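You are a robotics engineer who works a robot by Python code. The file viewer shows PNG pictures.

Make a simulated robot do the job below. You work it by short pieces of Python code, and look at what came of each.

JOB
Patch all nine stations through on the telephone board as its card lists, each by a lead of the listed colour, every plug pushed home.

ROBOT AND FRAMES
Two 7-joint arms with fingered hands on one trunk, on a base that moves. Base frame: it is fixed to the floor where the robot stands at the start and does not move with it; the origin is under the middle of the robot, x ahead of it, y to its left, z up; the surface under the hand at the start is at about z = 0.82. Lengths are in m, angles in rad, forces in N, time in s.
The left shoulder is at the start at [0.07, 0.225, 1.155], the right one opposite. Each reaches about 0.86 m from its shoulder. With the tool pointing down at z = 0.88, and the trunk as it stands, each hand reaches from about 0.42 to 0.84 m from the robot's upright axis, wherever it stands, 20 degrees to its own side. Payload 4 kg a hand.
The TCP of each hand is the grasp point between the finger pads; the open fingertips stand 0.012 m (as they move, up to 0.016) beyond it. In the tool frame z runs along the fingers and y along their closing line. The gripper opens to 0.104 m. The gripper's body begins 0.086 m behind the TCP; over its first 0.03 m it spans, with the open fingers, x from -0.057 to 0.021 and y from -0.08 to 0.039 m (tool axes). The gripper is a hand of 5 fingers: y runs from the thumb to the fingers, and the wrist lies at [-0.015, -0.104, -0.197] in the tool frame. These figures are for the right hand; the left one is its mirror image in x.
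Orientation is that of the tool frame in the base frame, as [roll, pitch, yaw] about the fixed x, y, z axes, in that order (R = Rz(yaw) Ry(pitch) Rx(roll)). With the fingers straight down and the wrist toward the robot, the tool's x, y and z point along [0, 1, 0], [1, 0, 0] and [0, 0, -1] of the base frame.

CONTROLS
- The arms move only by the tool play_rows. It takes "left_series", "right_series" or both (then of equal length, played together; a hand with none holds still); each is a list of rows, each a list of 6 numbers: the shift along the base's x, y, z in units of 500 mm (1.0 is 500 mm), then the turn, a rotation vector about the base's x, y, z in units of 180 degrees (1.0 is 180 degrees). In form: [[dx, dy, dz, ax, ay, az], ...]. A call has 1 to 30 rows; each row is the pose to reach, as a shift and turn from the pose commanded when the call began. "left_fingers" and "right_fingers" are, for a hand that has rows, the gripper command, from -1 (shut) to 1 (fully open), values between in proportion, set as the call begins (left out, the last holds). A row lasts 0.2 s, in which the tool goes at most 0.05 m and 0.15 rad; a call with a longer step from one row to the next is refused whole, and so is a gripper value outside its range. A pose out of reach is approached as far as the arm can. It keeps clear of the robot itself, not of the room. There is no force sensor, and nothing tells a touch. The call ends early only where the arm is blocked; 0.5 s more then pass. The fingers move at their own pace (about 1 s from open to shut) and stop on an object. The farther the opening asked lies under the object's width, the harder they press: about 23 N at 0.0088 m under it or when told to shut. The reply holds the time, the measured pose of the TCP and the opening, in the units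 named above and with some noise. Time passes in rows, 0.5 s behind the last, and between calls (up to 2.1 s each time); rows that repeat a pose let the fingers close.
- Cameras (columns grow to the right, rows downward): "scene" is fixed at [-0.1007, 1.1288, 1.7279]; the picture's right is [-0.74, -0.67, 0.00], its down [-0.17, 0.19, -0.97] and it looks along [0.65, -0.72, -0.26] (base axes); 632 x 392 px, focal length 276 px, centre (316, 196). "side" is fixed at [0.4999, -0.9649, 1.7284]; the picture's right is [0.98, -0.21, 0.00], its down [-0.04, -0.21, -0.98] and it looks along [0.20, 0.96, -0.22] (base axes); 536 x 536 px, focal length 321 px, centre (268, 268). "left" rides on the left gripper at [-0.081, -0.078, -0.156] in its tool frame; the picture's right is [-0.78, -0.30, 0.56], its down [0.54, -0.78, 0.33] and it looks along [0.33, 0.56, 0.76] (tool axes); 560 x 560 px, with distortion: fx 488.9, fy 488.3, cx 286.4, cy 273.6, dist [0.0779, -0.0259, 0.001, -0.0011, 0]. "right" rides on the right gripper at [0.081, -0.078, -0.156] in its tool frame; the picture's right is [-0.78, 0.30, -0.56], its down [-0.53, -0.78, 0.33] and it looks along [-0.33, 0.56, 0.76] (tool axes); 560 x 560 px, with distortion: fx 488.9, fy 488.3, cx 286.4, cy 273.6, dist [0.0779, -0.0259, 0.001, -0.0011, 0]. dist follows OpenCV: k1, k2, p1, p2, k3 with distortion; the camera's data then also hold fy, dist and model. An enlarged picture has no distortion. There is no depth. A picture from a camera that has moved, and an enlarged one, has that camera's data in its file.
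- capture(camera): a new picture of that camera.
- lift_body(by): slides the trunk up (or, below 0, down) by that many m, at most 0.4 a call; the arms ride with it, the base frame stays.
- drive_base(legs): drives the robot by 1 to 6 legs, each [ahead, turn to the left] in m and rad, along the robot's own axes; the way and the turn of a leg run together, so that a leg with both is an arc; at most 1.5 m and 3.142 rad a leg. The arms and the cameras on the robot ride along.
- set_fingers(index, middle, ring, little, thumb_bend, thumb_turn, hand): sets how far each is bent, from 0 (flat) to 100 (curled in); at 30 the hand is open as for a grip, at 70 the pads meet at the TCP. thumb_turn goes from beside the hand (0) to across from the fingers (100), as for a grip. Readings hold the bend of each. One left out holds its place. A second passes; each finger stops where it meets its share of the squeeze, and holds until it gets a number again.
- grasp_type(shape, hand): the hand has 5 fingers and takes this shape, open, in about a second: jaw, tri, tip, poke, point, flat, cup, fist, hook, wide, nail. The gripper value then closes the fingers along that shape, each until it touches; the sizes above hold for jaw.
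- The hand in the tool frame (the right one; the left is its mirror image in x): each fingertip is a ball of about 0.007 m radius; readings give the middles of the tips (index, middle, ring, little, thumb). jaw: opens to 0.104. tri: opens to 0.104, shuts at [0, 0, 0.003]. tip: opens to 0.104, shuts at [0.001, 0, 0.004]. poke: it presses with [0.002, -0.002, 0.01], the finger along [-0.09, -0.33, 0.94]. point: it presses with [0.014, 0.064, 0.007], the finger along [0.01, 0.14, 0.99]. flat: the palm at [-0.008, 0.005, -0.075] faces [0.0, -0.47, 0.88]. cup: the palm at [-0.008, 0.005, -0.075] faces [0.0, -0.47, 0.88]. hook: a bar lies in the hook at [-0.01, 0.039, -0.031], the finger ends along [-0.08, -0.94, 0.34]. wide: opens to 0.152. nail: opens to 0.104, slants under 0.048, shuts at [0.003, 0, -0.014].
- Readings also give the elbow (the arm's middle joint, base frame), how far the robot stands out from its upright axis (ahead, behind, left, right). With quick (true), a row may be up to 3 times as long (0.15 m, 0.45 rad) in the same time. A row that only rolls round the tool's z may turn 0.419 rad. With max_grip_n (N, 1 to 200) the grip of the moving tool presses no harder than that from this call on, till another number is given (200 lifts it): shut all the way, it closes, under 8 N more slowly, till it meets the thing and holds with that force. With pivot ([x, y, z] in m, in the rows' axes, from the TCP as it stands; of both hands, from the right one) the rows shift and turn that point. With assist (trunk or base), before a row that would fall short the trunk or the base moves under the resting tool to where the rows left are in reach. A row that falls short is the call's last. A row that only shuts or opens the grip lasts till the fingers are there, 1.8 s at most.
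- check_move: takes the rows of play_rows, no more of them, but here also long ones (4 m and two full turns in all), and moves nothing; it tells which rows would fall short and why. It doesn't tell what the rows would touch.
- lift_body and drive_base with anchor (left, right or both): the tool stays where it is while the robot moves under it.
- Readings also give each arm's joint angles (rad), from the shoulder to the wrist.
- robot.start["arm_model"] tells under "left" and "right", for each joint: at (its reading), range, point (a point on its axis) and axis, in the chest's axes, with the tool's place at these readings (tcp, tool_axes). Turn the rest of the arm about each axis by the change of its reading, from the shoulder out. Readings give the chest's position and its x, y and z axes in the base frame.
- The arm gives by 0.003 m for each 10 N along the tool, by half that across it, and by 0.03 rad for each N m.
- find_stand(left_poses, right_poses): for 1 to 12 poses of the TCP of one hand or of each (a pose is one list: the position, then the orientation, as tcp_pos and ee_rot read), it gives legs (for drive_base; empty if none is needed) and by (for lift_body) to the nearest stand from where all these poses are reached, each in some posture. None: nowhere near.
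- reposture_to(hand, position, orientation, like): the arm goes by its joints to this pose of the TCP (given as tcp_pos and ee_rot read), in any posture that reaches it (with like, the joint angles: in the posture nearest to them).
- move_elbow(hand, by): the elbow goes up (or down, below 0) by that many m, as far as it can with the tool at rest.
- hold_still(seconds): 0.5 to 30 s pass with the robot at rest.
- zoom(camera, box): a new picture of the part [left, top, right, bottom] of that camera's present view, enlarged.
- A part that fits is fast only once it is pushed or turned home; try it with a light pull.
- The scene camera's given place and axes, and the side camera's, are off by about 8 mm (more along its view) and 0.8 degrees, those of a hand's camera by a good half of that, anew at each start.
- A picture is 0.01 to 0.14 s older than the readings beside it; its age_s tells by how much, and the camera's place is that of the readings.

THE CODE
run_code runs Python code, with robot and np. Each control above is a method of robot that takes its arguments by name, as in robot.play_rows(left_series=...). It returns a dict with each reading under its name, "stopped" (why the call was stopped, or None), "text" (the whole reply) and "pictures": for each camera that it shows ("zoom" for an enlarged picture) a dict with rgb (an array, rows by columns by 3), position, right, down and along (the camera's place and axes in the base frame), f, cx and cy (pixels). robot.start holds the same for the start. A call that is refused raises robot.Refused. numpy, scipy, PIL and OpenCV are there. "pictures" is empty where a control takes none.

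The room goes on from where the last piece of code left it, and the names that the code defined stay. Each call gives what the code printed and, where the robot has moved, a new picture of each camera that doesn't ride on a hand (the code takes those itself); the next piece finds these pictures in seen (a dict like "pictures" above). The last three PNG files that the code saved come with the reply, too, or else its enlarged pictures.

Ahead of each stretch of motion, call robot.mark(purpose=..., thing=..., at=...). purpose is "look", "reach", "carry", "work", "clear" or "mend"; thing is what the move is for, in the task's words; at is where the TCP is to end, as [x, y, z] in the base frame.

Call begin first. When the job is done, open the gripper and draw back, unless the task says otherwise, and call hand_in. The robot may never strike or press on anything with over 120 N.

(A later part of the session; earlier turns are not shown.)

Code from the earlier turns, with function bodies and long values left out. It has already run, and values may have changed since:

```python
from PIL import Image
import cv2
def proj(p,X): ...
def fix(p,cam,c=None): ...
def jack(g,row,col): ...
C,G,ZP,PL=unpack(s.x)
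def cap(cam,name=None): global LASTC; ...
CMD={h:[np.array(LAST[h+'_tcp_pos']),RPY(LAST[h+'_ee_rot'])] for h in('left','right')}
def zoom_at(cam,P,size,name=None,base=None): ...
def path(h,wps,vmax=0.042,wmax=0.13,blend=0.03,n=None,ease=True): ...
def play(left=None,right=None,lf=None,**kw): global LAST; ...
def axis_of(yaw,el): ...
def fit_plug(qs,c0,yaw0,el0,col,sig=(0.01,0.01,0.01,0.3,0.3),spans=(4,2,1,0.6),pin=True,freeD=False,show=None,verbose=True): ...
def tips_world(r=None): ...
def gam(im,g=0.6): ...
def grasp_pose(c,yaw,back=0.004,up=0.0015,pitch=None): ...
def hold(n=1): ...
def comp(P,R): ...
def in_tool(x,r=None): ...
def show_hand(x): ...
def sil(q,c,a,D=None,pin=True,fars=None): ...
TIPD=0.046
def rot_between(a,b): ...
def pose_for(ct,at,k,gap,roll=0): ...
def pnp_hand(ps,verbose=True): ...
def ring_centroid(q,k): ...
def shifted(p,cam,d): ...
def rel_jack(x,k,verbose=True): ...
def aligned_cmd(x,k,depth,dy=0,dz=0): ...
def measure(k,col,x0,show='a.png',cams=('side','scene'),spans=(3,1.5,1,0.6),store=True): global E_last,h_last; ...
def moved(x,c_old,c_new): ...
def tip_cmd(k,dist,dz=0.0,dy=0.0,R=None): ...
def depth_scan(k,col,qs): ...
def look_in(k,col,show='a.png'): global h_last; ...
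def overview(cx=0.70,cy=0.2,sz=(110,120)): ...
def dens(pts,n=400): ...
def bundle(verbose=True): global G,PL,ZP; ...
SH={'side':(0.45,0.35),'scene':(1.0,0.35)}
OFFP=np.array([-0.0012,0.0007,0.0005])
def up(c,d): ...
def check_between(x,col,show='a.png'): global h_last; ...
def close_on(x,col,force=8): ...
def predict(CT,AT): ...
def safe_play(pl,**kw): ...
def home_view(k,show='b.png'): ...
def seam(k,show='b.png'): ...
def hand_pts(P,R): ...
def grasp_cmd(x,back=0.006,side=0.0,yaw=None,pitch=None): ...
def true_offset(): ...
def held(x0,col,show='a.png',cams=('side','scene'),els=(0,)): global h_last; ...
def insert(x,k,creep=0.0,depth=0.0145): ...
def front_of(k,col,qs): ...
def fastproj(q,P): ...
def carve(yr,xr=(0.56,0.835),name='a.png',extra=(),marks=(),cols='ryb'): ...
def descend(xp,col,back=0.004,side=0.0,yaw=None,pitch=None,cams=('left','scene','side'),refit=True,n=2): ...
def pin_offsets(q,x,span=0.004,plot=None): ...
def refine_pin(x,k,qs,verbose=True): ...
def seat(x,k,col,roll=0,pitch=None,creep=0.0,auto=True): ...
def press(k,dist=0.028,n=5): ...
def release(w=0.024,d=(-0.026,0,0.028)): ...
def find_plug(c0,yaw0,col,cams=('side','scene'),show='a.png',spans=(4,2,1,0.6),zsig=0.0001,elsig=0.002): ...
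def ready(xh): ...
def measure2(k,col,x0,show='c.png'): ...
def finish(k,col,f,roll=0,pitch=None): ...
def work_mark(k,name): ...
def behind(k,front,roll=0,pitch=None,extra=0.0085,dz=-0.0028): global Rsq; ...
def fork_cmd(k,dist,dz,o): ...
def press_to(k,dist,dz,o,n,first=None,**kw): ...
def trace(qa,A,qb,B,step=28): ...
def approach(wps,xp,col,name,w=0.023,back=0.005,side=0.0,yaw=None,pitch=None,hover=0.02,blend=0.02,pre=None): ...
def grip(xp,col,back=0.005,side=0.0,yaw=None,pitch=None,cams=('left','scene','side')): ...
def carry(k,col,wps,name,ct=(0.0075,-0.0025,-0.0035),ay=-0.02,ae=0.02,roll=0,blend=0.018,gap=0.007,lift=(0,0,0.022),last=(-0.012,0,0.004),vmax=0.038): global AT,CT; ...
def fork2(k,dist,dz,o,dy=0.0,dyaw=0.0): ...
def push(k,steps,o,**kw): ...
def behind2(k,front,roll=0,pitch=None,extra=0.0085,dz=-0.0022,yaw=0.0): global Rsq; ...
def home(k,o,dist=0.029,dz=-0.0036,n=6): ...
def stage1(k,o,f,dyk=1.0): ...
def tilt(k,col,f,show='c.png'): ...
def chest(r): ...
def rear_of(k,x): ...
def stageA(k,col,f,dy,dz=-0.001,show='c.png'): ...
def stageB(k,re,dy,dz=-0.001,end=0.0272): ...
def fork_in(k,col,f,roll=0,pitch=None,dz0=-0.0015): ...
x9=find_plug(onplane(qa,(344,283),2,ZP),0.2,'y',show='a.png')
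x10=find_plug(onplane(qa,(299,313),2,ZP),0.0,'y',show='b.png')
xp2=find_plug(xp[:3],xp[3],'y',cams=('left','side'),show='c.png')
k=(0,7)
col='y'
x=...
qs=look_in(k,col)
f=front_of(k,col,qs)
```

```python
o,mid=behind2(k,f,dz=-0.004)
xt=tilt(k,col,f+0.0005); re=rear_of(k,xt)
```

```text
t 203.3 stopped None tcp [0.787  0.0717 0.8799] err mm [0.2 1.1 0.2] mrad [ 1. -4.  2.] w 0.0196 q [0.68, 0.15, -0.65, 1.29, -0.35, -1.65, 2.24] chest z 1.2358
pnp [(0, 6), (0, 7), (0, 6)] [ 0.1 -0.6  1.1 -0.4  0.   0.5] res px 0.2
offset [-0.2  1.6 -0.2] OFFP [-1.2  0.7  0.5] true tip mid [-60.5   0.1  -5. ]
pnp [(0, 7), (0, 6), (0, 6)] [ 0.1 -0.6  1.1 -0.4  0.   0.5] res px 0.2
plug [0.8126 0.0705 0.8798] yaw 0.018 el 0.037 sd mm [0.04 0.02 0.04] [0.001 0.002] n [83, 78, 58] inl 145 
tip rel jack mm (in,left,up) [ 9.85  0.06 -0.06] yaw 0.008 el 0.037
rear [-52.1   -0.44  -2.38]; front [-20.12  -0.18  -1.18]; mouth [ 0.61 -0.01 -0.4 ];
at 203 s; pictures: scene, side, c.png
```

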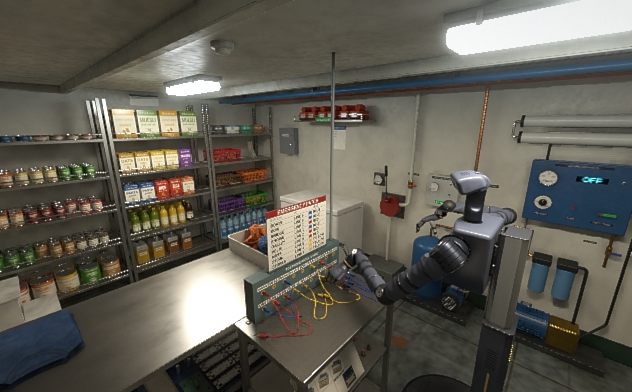

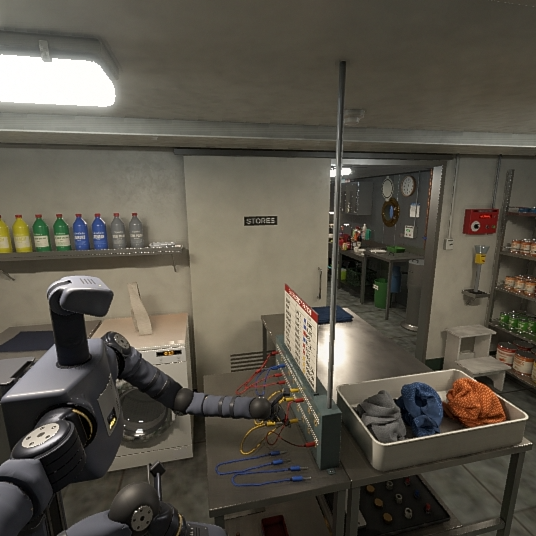

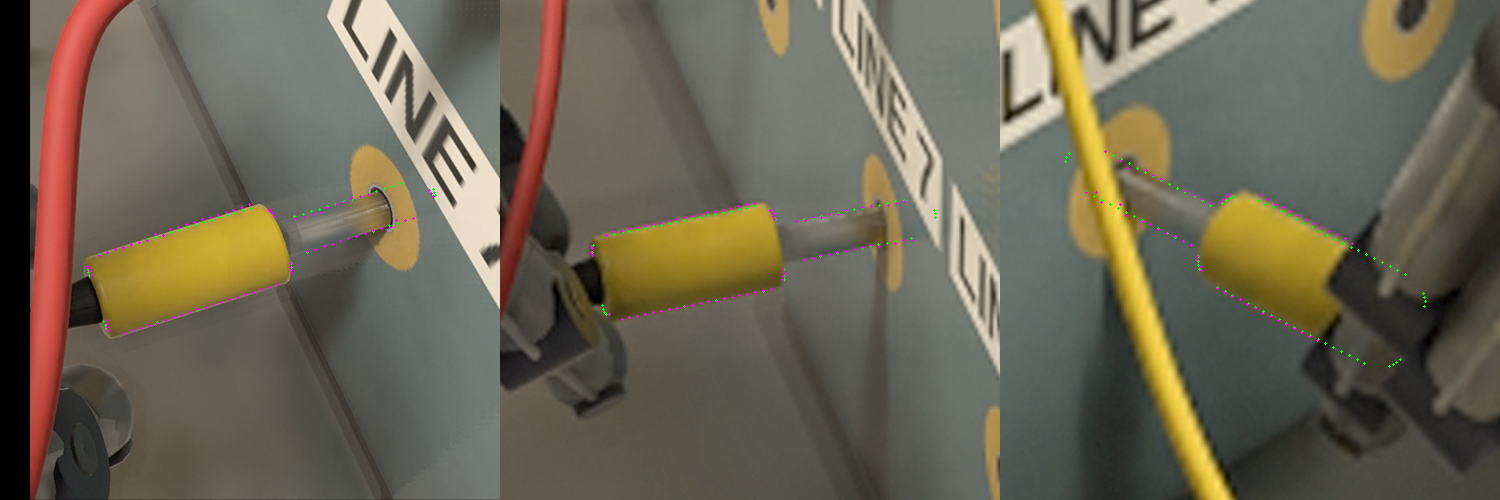

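```python
def press_home(k,col,f,dy,dz):
    re,d=stageA(k,col,f,dy,dz); t=tips_world()[[0,4]]-jack(G,*k); rel=t[:,2].mean()-re[2]
    ok=re[0]>-0.0455 and abs(re[1])<0.0022 and abs(re[2])<0.002 and -0.0065<rel<0.003 and d[0]>-0.007
    print('fork over plug mm',round(rel*1000,1),'ok',ok)
    if ok:
        s=np.clip((9-k[1])/7,0,1); y=dy*1.05-0.8*re[1]-0.0008*s; z=dz-0.6*re[2]-(0.001 if rel>-0.003 else 0)
        push(k,[(0.039,(z+dz)/2,(y+dy)/2,0),(0.033,z,y,0),(0.0275,z,y,0)],OFFP); seam(k,'c.png')
    return re,ok
re,ok=press_home(k,col,-re[0]-0.032,-0.0008,-0.0022)
oa,ob=overview(0.72,0.08,(80,90))
```

```text
t 205.5 stopped None tcp [0.7977 0.0722 0.8819] err mm [-5.3  2.3  0.4] mrad [0. 4. 7.] w 0.0001 q [0.71, 0.13, -0.65, 1.22, -0.35, -1.63, 2.24] chest z 1.2346
defl [-4.1  1.6 -0.1] tips [[-47.6, 6.6, -4.2], [-49.8, -6.3, -2.4]]
pnp [(0, 7), (0, 8), (1, 7)] [-0.8  0.7 -0.7 -1.2  0.2  1.4] res px 0.3
plug [0.8218 0.0707 0.8808] yaw 0.019 el 0.010 sd mm [0.03 0.03 0.06] [0.002 0.003] n [82, 73, 62] inl 126 
tip rel jack mm (in,left,up) [19.09  0.24 -0.36] yaw 0.009 el 0.010
rear [-42.9   -0.3   -0.99]; front [-10.91  -0.02  -0.66]; mouth [ 1.59  0.09 -0.53]; 
fork over plug mm -2.3 ok True
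t 206.5 stopped None tcp [0.8099 0.072  0.8827] err mm [-10.1   1.9   1.6] mrad [ 5.  4. 11.] w 0.0001 q [0.75, 0.1, -0.64, 1.13, -0.35, -1.59, 2.24] chest z 1.2353
defl [-8.9  1.2  1.1] tips [[-35.4, 6.4, -3.3], [-39.9, -6.7, -2.8]]
px/mm 15.8
at 206 s; pictures: scene, side, c.png, a.png, b.png
```

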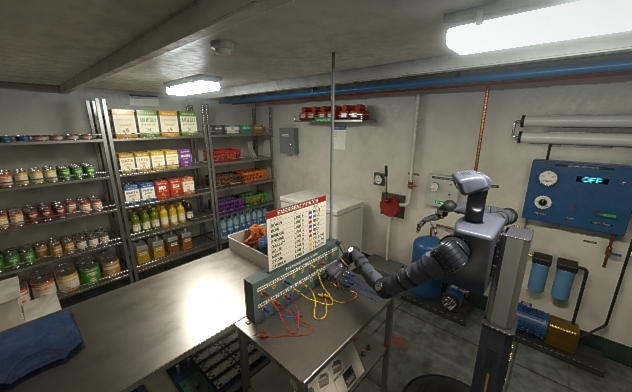

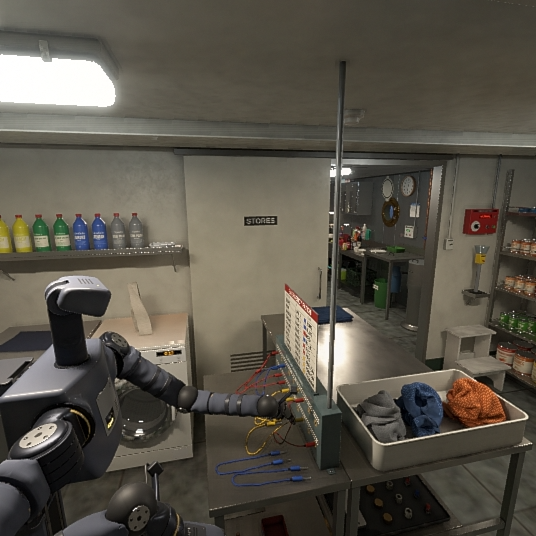

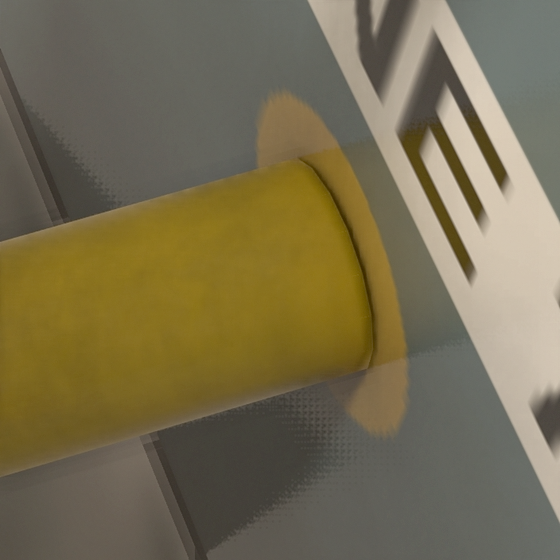

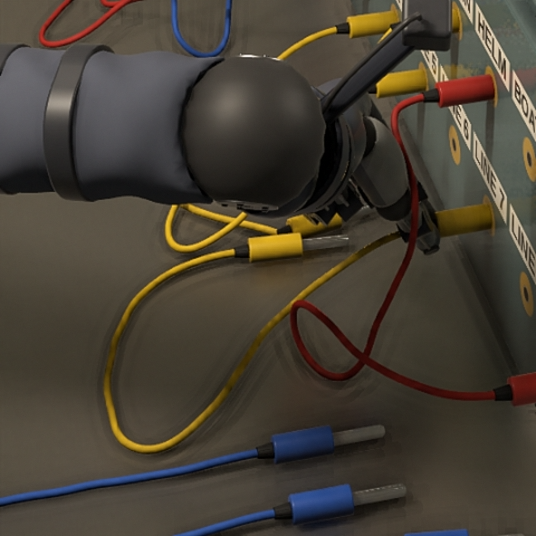

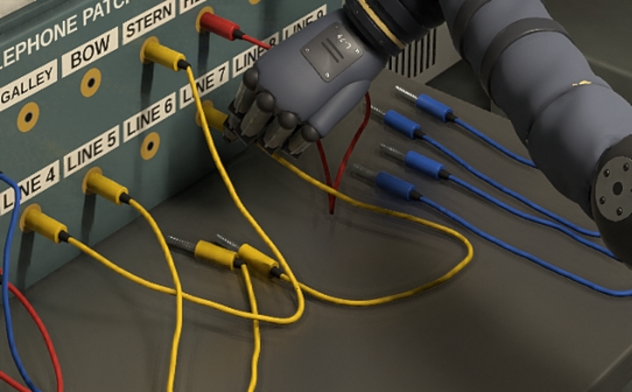

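```python
xp=find_plug(x10[:3],x10[3],'y',show='c.png')
release(0.020,d=(-0.034,0.006,0.020))
g=grasp_cmd(xp,back=0.008,yaw=-0.04); print(g[0])
robot.mark(purpose='reach',thing='yellow plug for STORES',at=g[0].tolist())
r=safe_play(path('left',[up(g,[0.016,-0.040,0.066]),up(g,[0.001,-0.035,0.03]),up(g,[0.001,-0.022,0.0195]),up(g,[0,0,0.0185])],blend=0.01,vmax=0.03))
oa,ob=overview(0.72,0.14,(50,60))
h=cap('left'); Image.fromarray(gam(h['rgb'],0.7)).save('c.png')
```

```text
plug [0.7347 0.1366 0.8292] yaw -0.055 el -0.022 sd mm [0.06 0.05 0.04] [0.003 0.002] n [66, 40] inl 85 
t 207.7 stopped None tcp [0.7847 0.0776 0.9012] err mm [-1.3  1.5  0.1] mrad [ 1. -1.  3.] w 0.0219 q [0.68, 0.16, -0.63, 1.35, -0.36, -1.69, 2.19] chest z 1.2343
[0.7255 0.1372 0.8305]
t 209.5 stopped None tcp [0.7236 0.1388 0.8484] err mm [-1.9  1.6 -0.6] mrad [ 2. -4. -1.] w 0.0225 q [0.44, 0.37, -0.6, 1.59, -0.3, -1.6, 2.21] chest z 1.2357
at 210 s; pictures: scene, side, a.png, b.png, c.png
```

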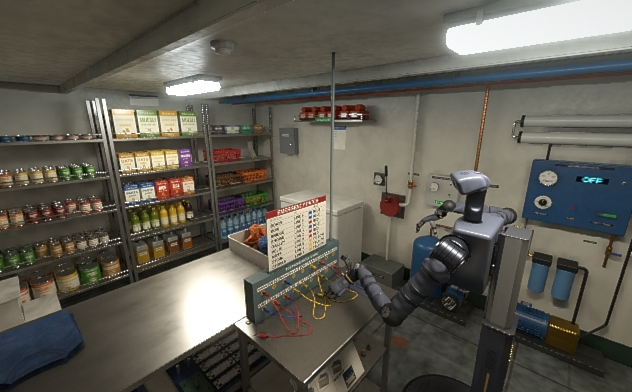

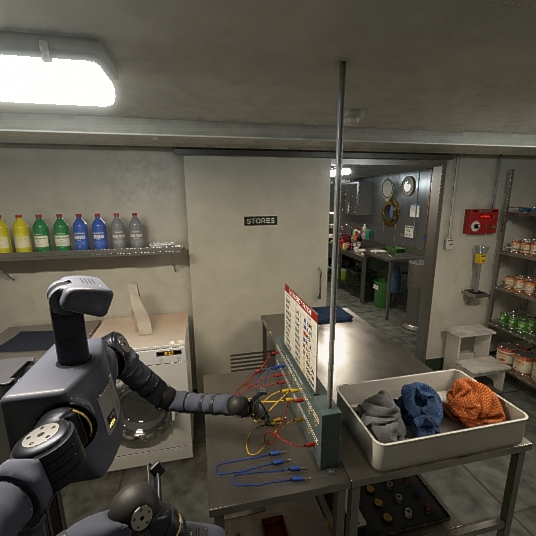

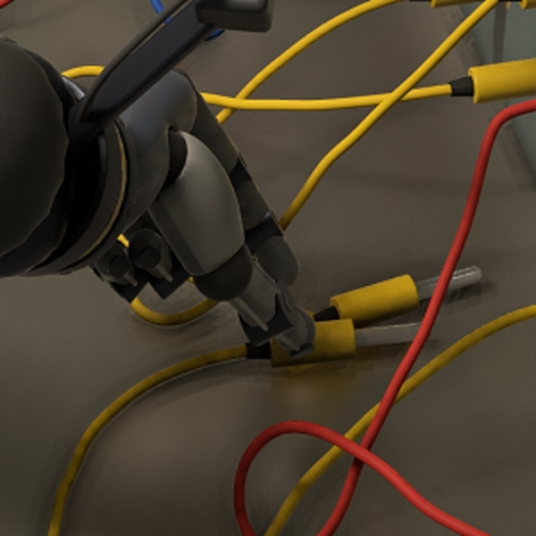

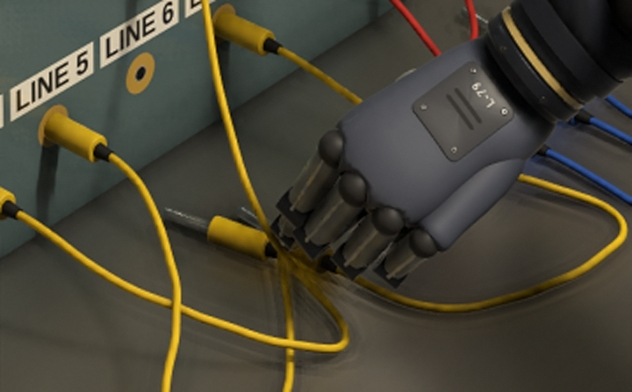

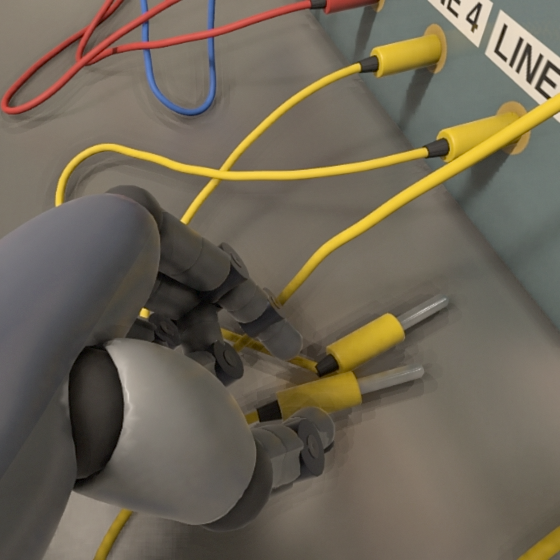

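```python
xp2=find_plug(xp[:3],xp[3],'y',cams=('left','side'),show='c.png')
x9=find_plug(x9[:3],x9[3],'y',cams=('left','side'),show=None)
p=zoom_at('left',[0.725,0.15,0.826],200,None); q=fix(p,'left'); im=gam(p['rgb'],0.6).copy()
for xx in np.arange(0.70,0.751,0.01):
    for yy in np.arange(0.13,0.181,0.01):
        uv=proj(q,[xx,yy,0.826])[0]; cv2.circle(im,(int(uv[0]),int(uv[1])),2,(0,255,0),-1)
        if abs(xx-0.72)<1e-4 or abs(yy-0.15)<1e-4: cv2.putText(im,'%d,%d'%(round(xx*100),round(yy*100)),(int(uv[0])+3,int(uv[1])),0,0.35,(0,255,255))
Image.fromarray(im).save('b.png')
```

```text
plug [0.7371 0.1354 0.8298] yaw -0.044 el -0.025 sd mm [0.04 0.06 0.14] [0.002 0.004] n [51, 35] inl 74 
plug [0.7631 0.1513 0.8299] yaw 0.200 el -0.011 sd mm [0.08 0.05 0.07] [0.002 0.004] n [65, 79] inl 107
at 210 s; pictures: c.png, b.png
```

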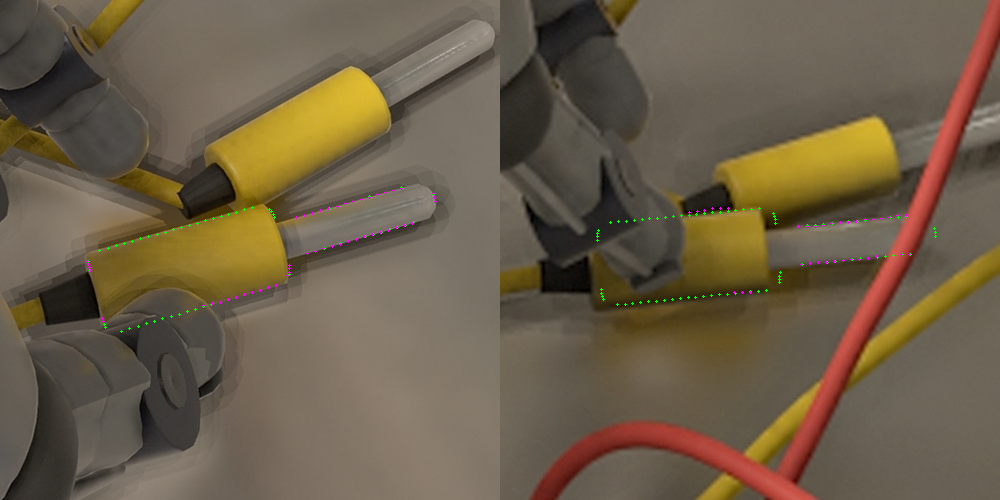

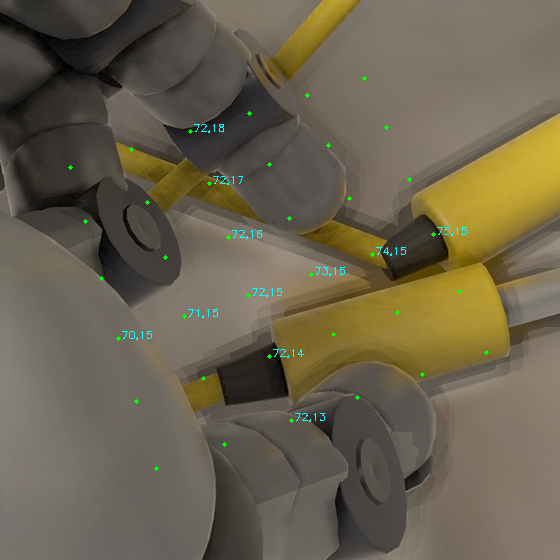

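```python
xp3,xh=descend(xp2,'y',back=0.009,side=-0.003,yaw=-0.03,refit=False)
```

```text
pnp [(0, 4), (0, 5)] [-0.6 -2.4  0.4 -1.2  0.   1. ] res px 0.2
offset [-3.3  2.6 -1.5]
t 210.3 stopped None tcp [0.7286 0.1331 0.8331] err mm [0.2 1.6 0.9] mrad [ 4. -5. -2.] w 0.0225 q [0.44, 0.34, -0.61, 1.53, -0.33, -1.56, 2.24] chest z 1.2357
[[0.732  0.1491 0.8298]
 [0.7301 0.1151 0.8304]]
in hand (fwd,left,up mm from TCP) [ 7.44  2.78 -3.49] axis [ 0.999  0.023 -0.04 ] tipmid [ 2.5 -0.9 -3. ]
at 210 s; pictures: scene, side, a.png
```

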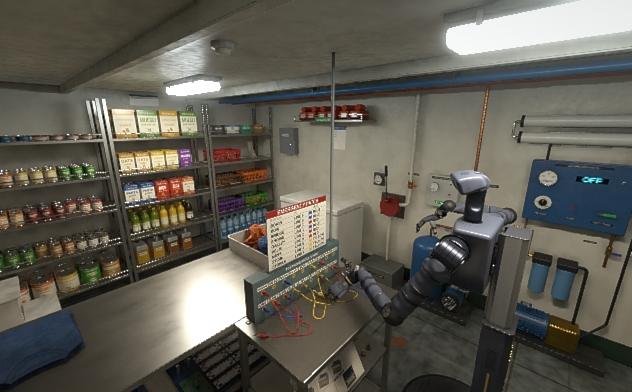

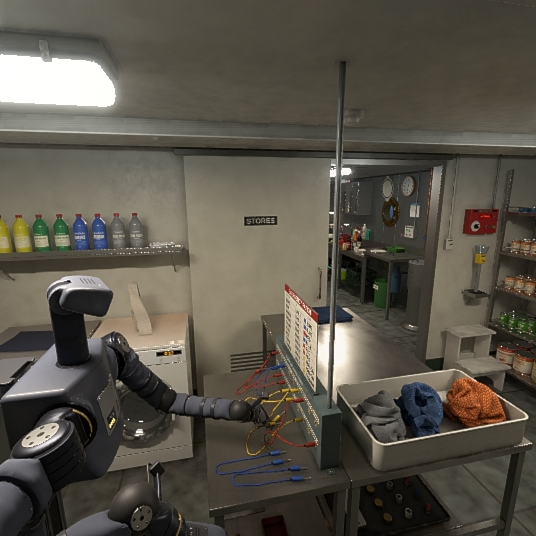

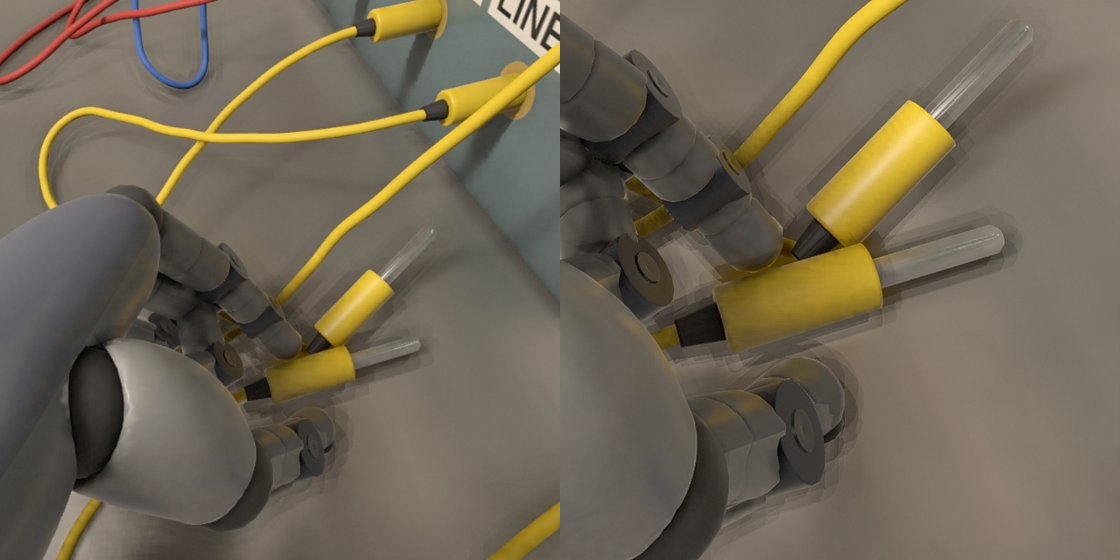

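```python
c=up(CMD['left'],[-0.003,0.0005,-0.001])
r=play(left=[c,c,c],lf=-1,max_grip_n=8); print(r['left_fingertips'][0],r['left_fingertips'][4])
xh=check_between(xh,'y')
```

```text
t 211.5 stopped None tcp [0.7242 0.1354 0.8336] err mm [-1.2  3.4  2.4] mrad [ 0. -2.  1.] w 0.0107 q [0.44, 0.35, -0.61, 1.54, -0.33, -1.57, 2.24] chest z 1.2357
[-0.0015, 0.0116, 0.0047] [-0.0009, -0.0134, 0.003]
in hand (fwd,left,up mm from TCP) [14.19 -3.61 -4.19] axis [ 1.    -0.02  -0.024] tipmid [ 3.2 -0.9 -2.5]
at 212 s; pictures: scene, side, a.png
```

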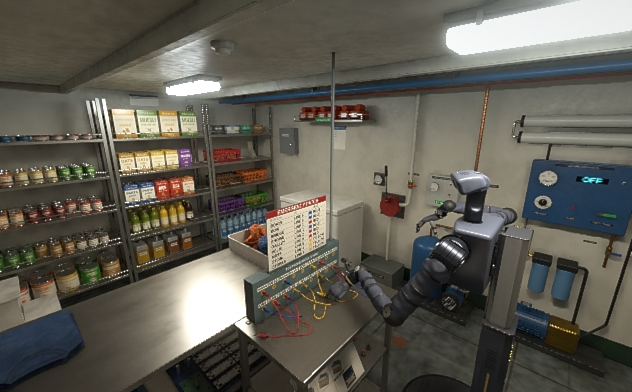

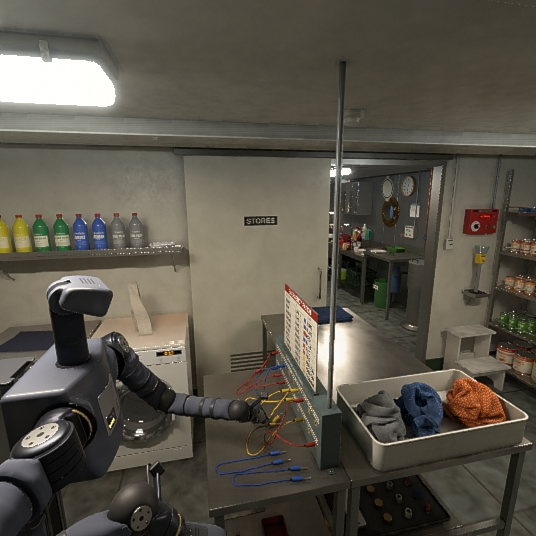

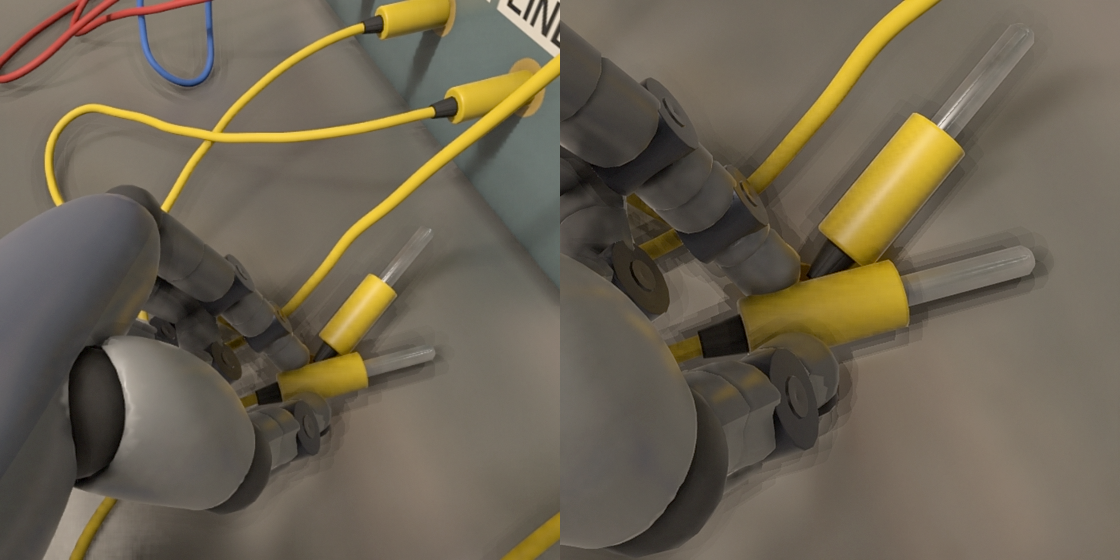

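```python
k=(1,9); col='y'
robot.mark(purpose='carry',thing='yellow plug to STORES',at=(jack(G,*k)+[-0.066,0,0.004]).tolist())
c=tuple(CMD['left']); c_,a_=in_tool(xh)
r=play(left=[up(c,[0,-0.001,0.003]),up(c,[0,-0.008,0.011]),up(c,[0,-0.02,0.018])]); print(r['left_fingertips'][0],r['left_fingertips'][4])
x0=predict(c_,a_)
h=cap('left'); qs=[fix(zoom_at('left',x0[:3]+0.012*axis_of(*x0[3:5]),250,None,h),'left')]+[shifted(zoom_at(cam,x0[:3],40,None,robot.start['pictures'][cam]),cam,SH[cam]) for cam in('side','scene')]
xq=fit_plug(qs,x0[:3],x0[3],x0[4],col,show='c.png',spans=(5,3,2,1,0.6)); show_hand(xq)
oa,ob=overview(0.72,0.06,(80,90))
```

```text
t 212.9 stopped None tcp [0.7256 0.1123 0.8489] err mm [ 0.2  0.3 -0.3] mrad [-2. -1. -2.] w 0.0055 q [0.47, 0.32, -0.64, 1.57, -0.33, -1.64, 2.23] chest z 1.2357
[-0.0015, 0.0116, 0.0047] [0.0003, -0.0129, 0.0035]
plug [0.7375 0.1107 0.8428] yaw -0.058 el -0.052 sd mm [0.04 0.05 0.09] [0.002 0.004] n [67, 44, 27] inl 99 
in hand (fwd,left,up mm from TCP) [11.95 -1.16 -6.08] axis [ 0.998 -0.025 -0.051] tipmid [ 2.8 -0.7 -3. ]
at 213 s; pictures: scene, side, c.png, a.png, b.png
```

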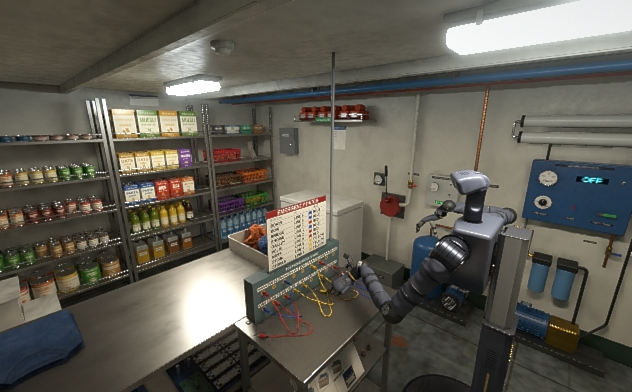

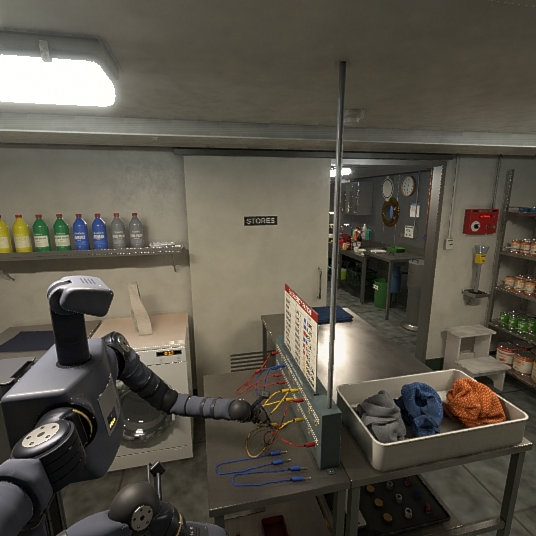

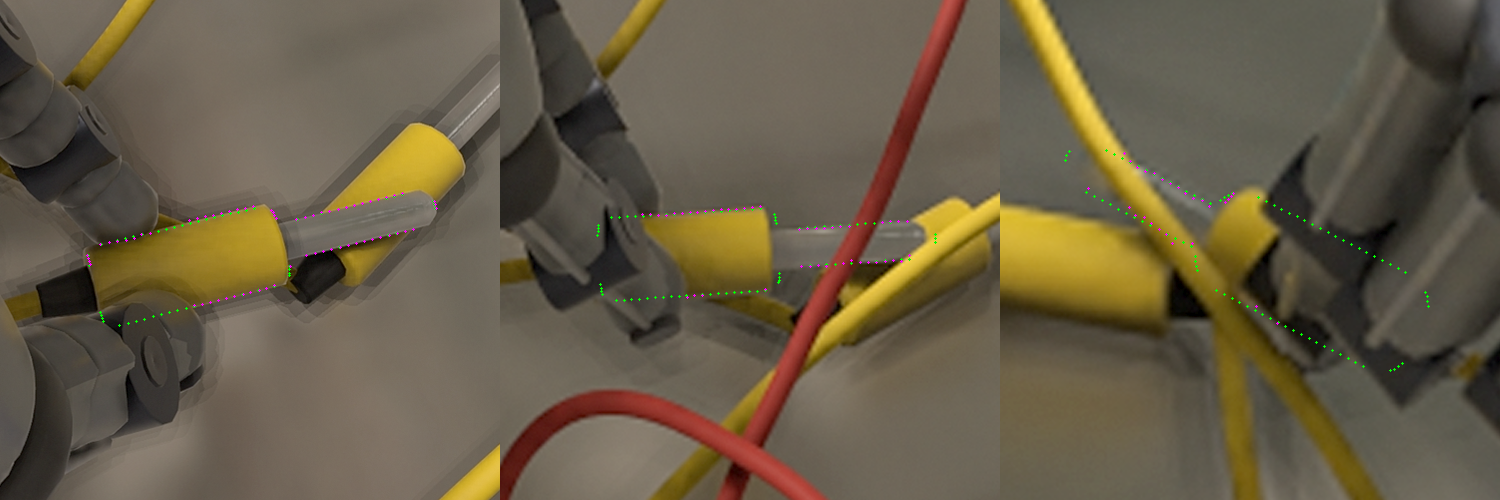

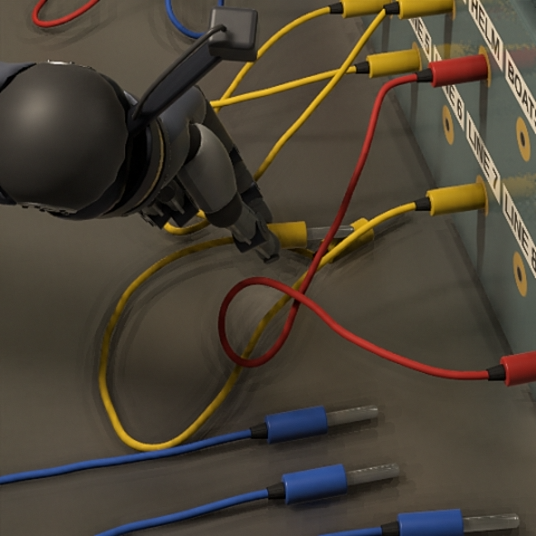

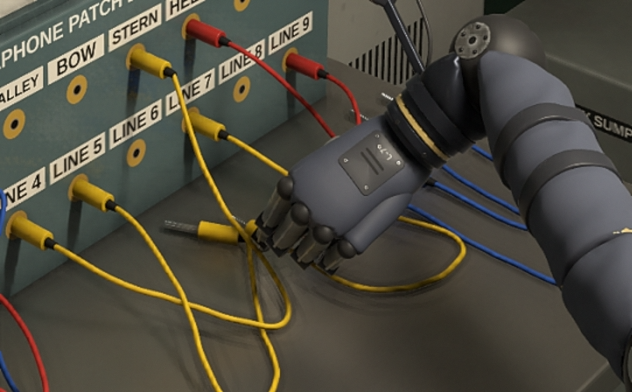

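```python
x=carry(k,col,[[0.720,0.105,0.94],[0.716,0.075,0.992],[0.73,-0.005,0.992]],'yellow plug to STORES',ct=(0.012,-0.0015,-0.0058),ay=-0.03,ae=-0.05,roll=-0.25,lift=(-0.001,-0.002,0.02),last=(-0.02,0.006,0.004),gap=0.008)
oa,ob=overview(0.72,0.02,(90,100))
```

```text
t 215.7 stopped None tcp [ 0.7856 -0.0585  0.9729] err mm [0.7 1.3 2.2] mrad [ 1. -2.  4.] w 0.0052 q [0.86, -0.02, -0.72, 1.33, -0.17, -1.87, 2.42] chest z 1.2348
11 [-0.0022, 0.0102, 0.0039] [0.0003, -0.0116, 0.0025]
pnp [(0, 8), (1, 9), (1, 8), (0, 8), (1, 8)] [-0.4  1.3 -0.  -1.   0.5  0.1] res px 0.3
plug [ 0.7957 -0.062   0.9675] yaw -0.057 el 0.064 sd mm [0.04 0.04 0.06] [0.001 0.002] n [56, 63, 39] inl 116 
tip rel jack mm (in,left,up) [-8.59 -3.73  4.03] yaw -0.067 el 0.064
pin refine mm [-0.11 -0.06] [0.001 0.001] res [-0.03 -0.04 -0.03  0.11  0.11  0.02]
tip rel jack mm (in,left,up) [-8.59 -3.82  4.  ] yaw -0.066 el 0.066
pin refine mm [-0.12 -0.04] [0.001 0.002] res [-0.03 -0.03 -0.04  0.1   0.13 -0.01]
tip rel jack mm (in,left,up) [-8.59 -3.84  4.02] yaw -0.067 el 0.066
in hand (fwd,left,up mm from TCP) [ 9.64 -2.62 -6.73] axis [ 0.993 -0.114 -0.003] tipmid [ 2.6 -0.7 -2.1]
at 216 s; pictures: scene, side, c.png, a.png, b.png
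```

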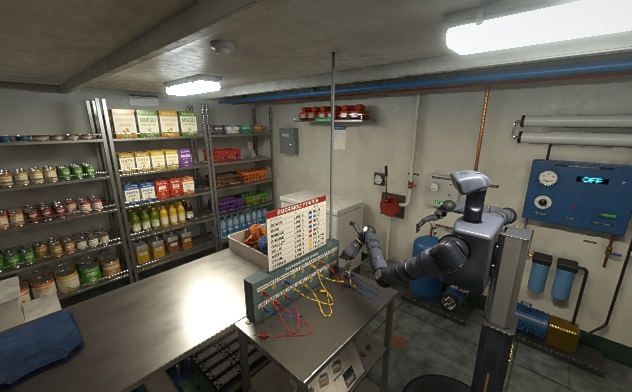

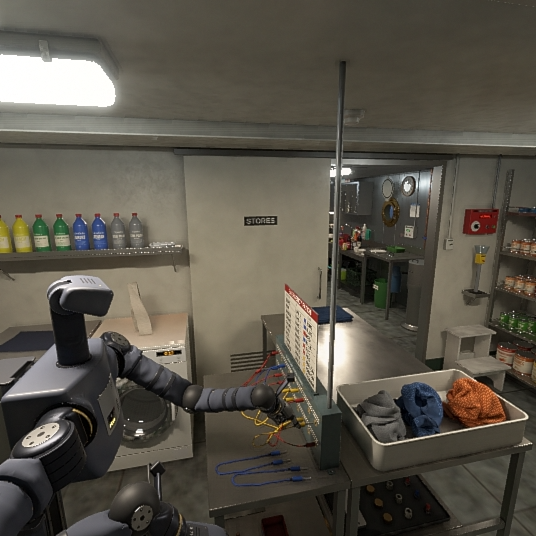

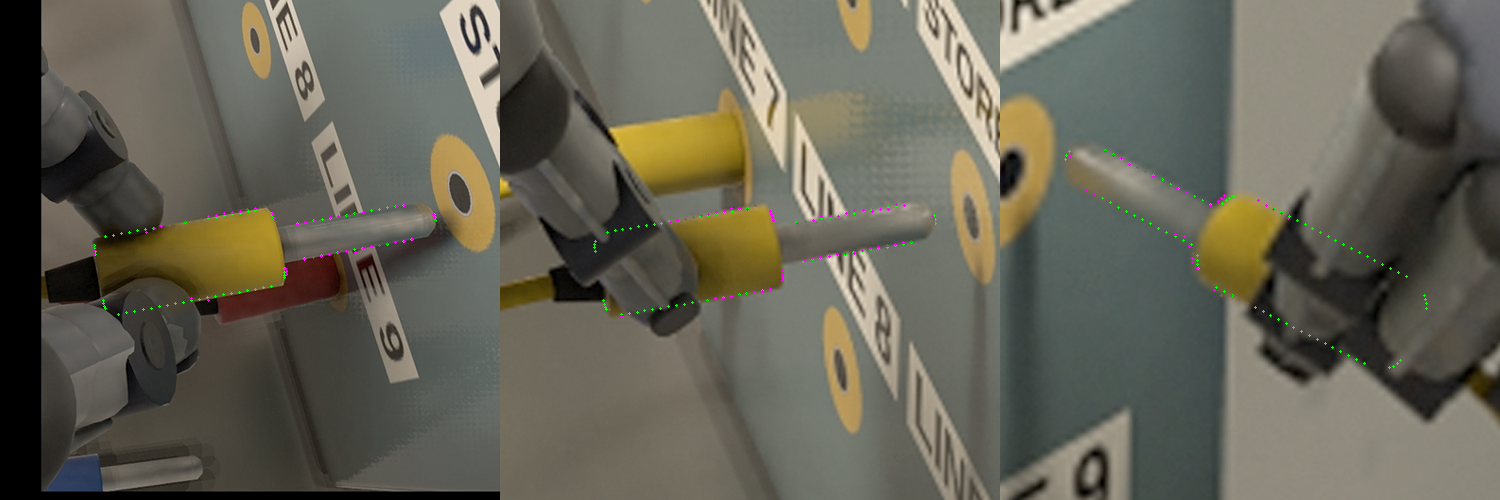

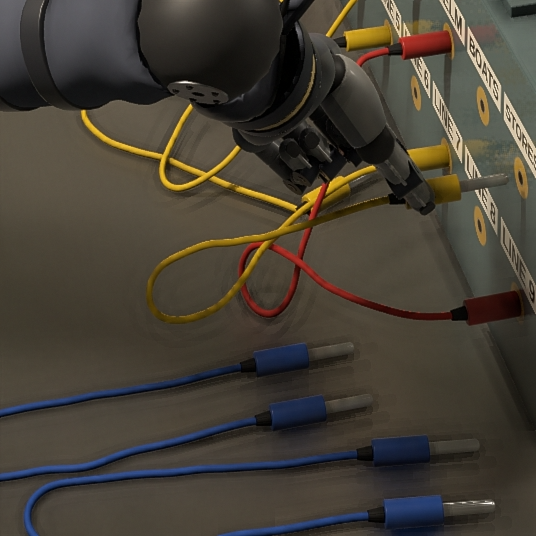

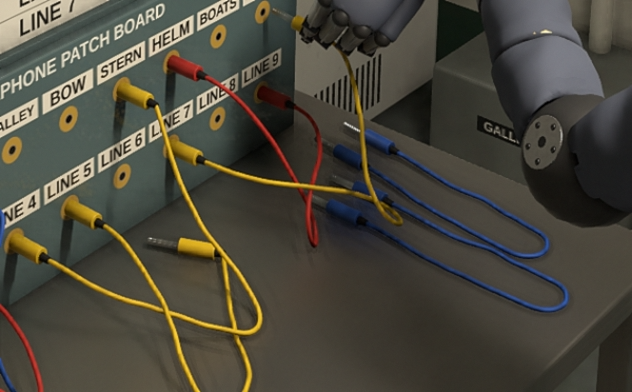

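```python
work_mark(k,'yellow plug into STORES')
old=tuple(CMD['left']); a=aligned_cmd(x,k,-0.004); safe_play(path('left',[a],n=2))
x=measure2(k,col,moved(x,old,tuple(CMD['left'])))
```

```text
t 216.6 stopped None tcp [ 0.7896 -0.0606  0.9695] err mm [ 0.2 -0.8 -1. ] mrad [1. 2. 1.] w 0.0063 q [0.93, -0.05, -0.74, 1.2, -0.11, -1.91, 2.46] chest z 1.2356
pnp [(0, 8), (1, 9), (1, 8), (0, 8), (1, 8)] [ 0.5  0.7  0.3 -1.5  0.2  0.1] res px 0.3
plug [ 0.8001 -0.0616  0.9649] yaw 0.043 el -0.002 sd mm [0.04 0.03 0.07] [0.002 0.003] n [58, 63, 44] inl 103 
tip rel jack mm (in,left,up) [-3.97  1.29 -1.59] yaw 0.033 el -0.002
pin refine mm [-0.35  0.21] [ 0.005 -0.   ] res [-0.51  0.29  0.03 -0.   -0.02  0.1 ]
tip rel jack mm (in,left,up) [-3.98  1.02 -1.38] yaw 0.038 el -0.002
pin refine mm [-0.35  0.21] [ 0.005 -0.   ] res [-0.51  0.29  0.03 -0.   -0.02  0.1 ]
tip rel jack mm (in,left,up) [-3.98  1.02 -1.39] yaw 0.038 el -0.002
in hand (fwd,left,up mm from TCP) [10.4  -1.66 -4.58] axis [ 0.997 -0.075  0.008] tipmid [ 2.2 -0.8 -2.7]
at 217 s; pictures: scene, side, c.png
```

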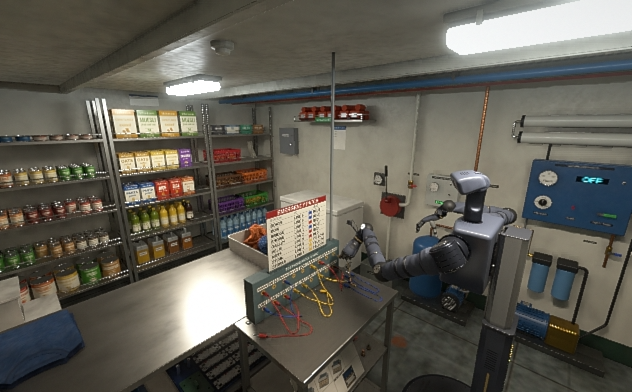

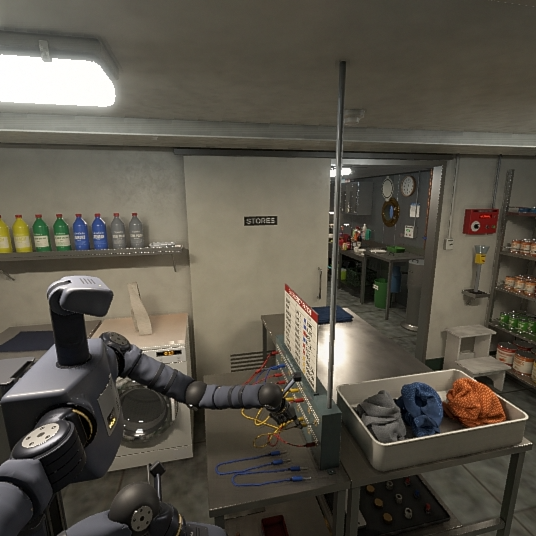

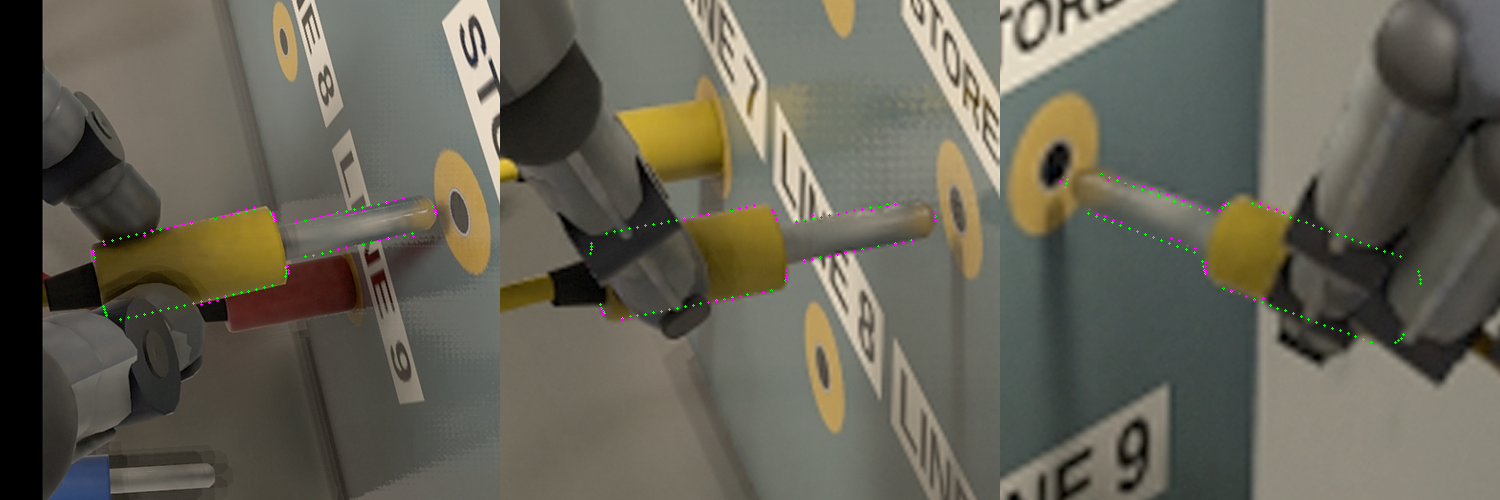

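```python
xa=x.copy(); xb=measure2(k,col,x)
x=(xa+xb)/2
assert np.linalg.norm((xa[:3]+TIPD*axis_of(*xa[3:5])-xb[:3]-TIPD*axis_of(*xb[3:5]))[1:])<0.0007
x[3]-=0.012; x[:3]+=np.array([0,0.012*TIPD,0])   # keep the tip, trust the yaw a little less
insert(x,k)
qs=look_in(k,col); f=front_of(k,col,qs); print(f)
```

```text
pnp [(0, 8), (1, 9), (1, 8), (0, 8), (1, 8)] [ 0.5  0.7  0.3 -1.5  0.2  0.2] res px 0.2
plug [ 0.8002 -0.062   0.9651] yaw 0.059 el -0.008 sd mm [0.04 0.03 0.05] [0.001 0.002] n [61, 62, 44] inl 106 
tip rel jack mm (in,left,up) [-3.94  1.55 -1.69] yaw 0.049 el -0.008
pin refine mm [-0.47  0.24] [ 0.005 -0.002] res [-0.29  0.31  0.03 -0.04 -0.13  0.28]
tip rel jack mm (in,left,up) [-3.95  1.16 -1.47] yaw 0.054 el -0.010
pin refine mm [-0.43  0.21] [ 0.005 -0.001] res [-0.32  0.33  0.03 -0.04 -0.13  0.28]
tip rel jack mm (in,left,up) [-3.95  1.16 -1.46] yaw 0.054 el -0.009
in hand (fwd,left,up mm from TCP) [10.39 -2.27 -4.49] axis [ 0.998 -0.059  0.005] tipmid [ 2.2 -0.8 -2.7]
t 218.1 stopped None tcp [ 0.8058 -0.059   0.971 ] err mm [-2.1 -0.3 -0.6] mrad [1. 2. 3.] w 0.0058 q [0.99, -0.02, -0.8, 1.14, -0.01, -1.84, 2.48] chest z 1.2361
left [(np.float64(63.5), np.float64(59.2)), (np.float64(49.7), np.float64(17.7)), (np.float64(3.5), np.float64(-0.0))]; side [(np.float64(74.2), np.float64(61.5)), (np.float64(35.0), np.float64(19.2))]; scene [(np.float64(31.2), np.float64(19.5)), (np.float64(9.0), np.float64(6.0)), (np.float64(2.0), np.float64(-0.0))]; 
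0.01774999999999996
at 218 s; pictures: scene, side, c.png, a.png
```

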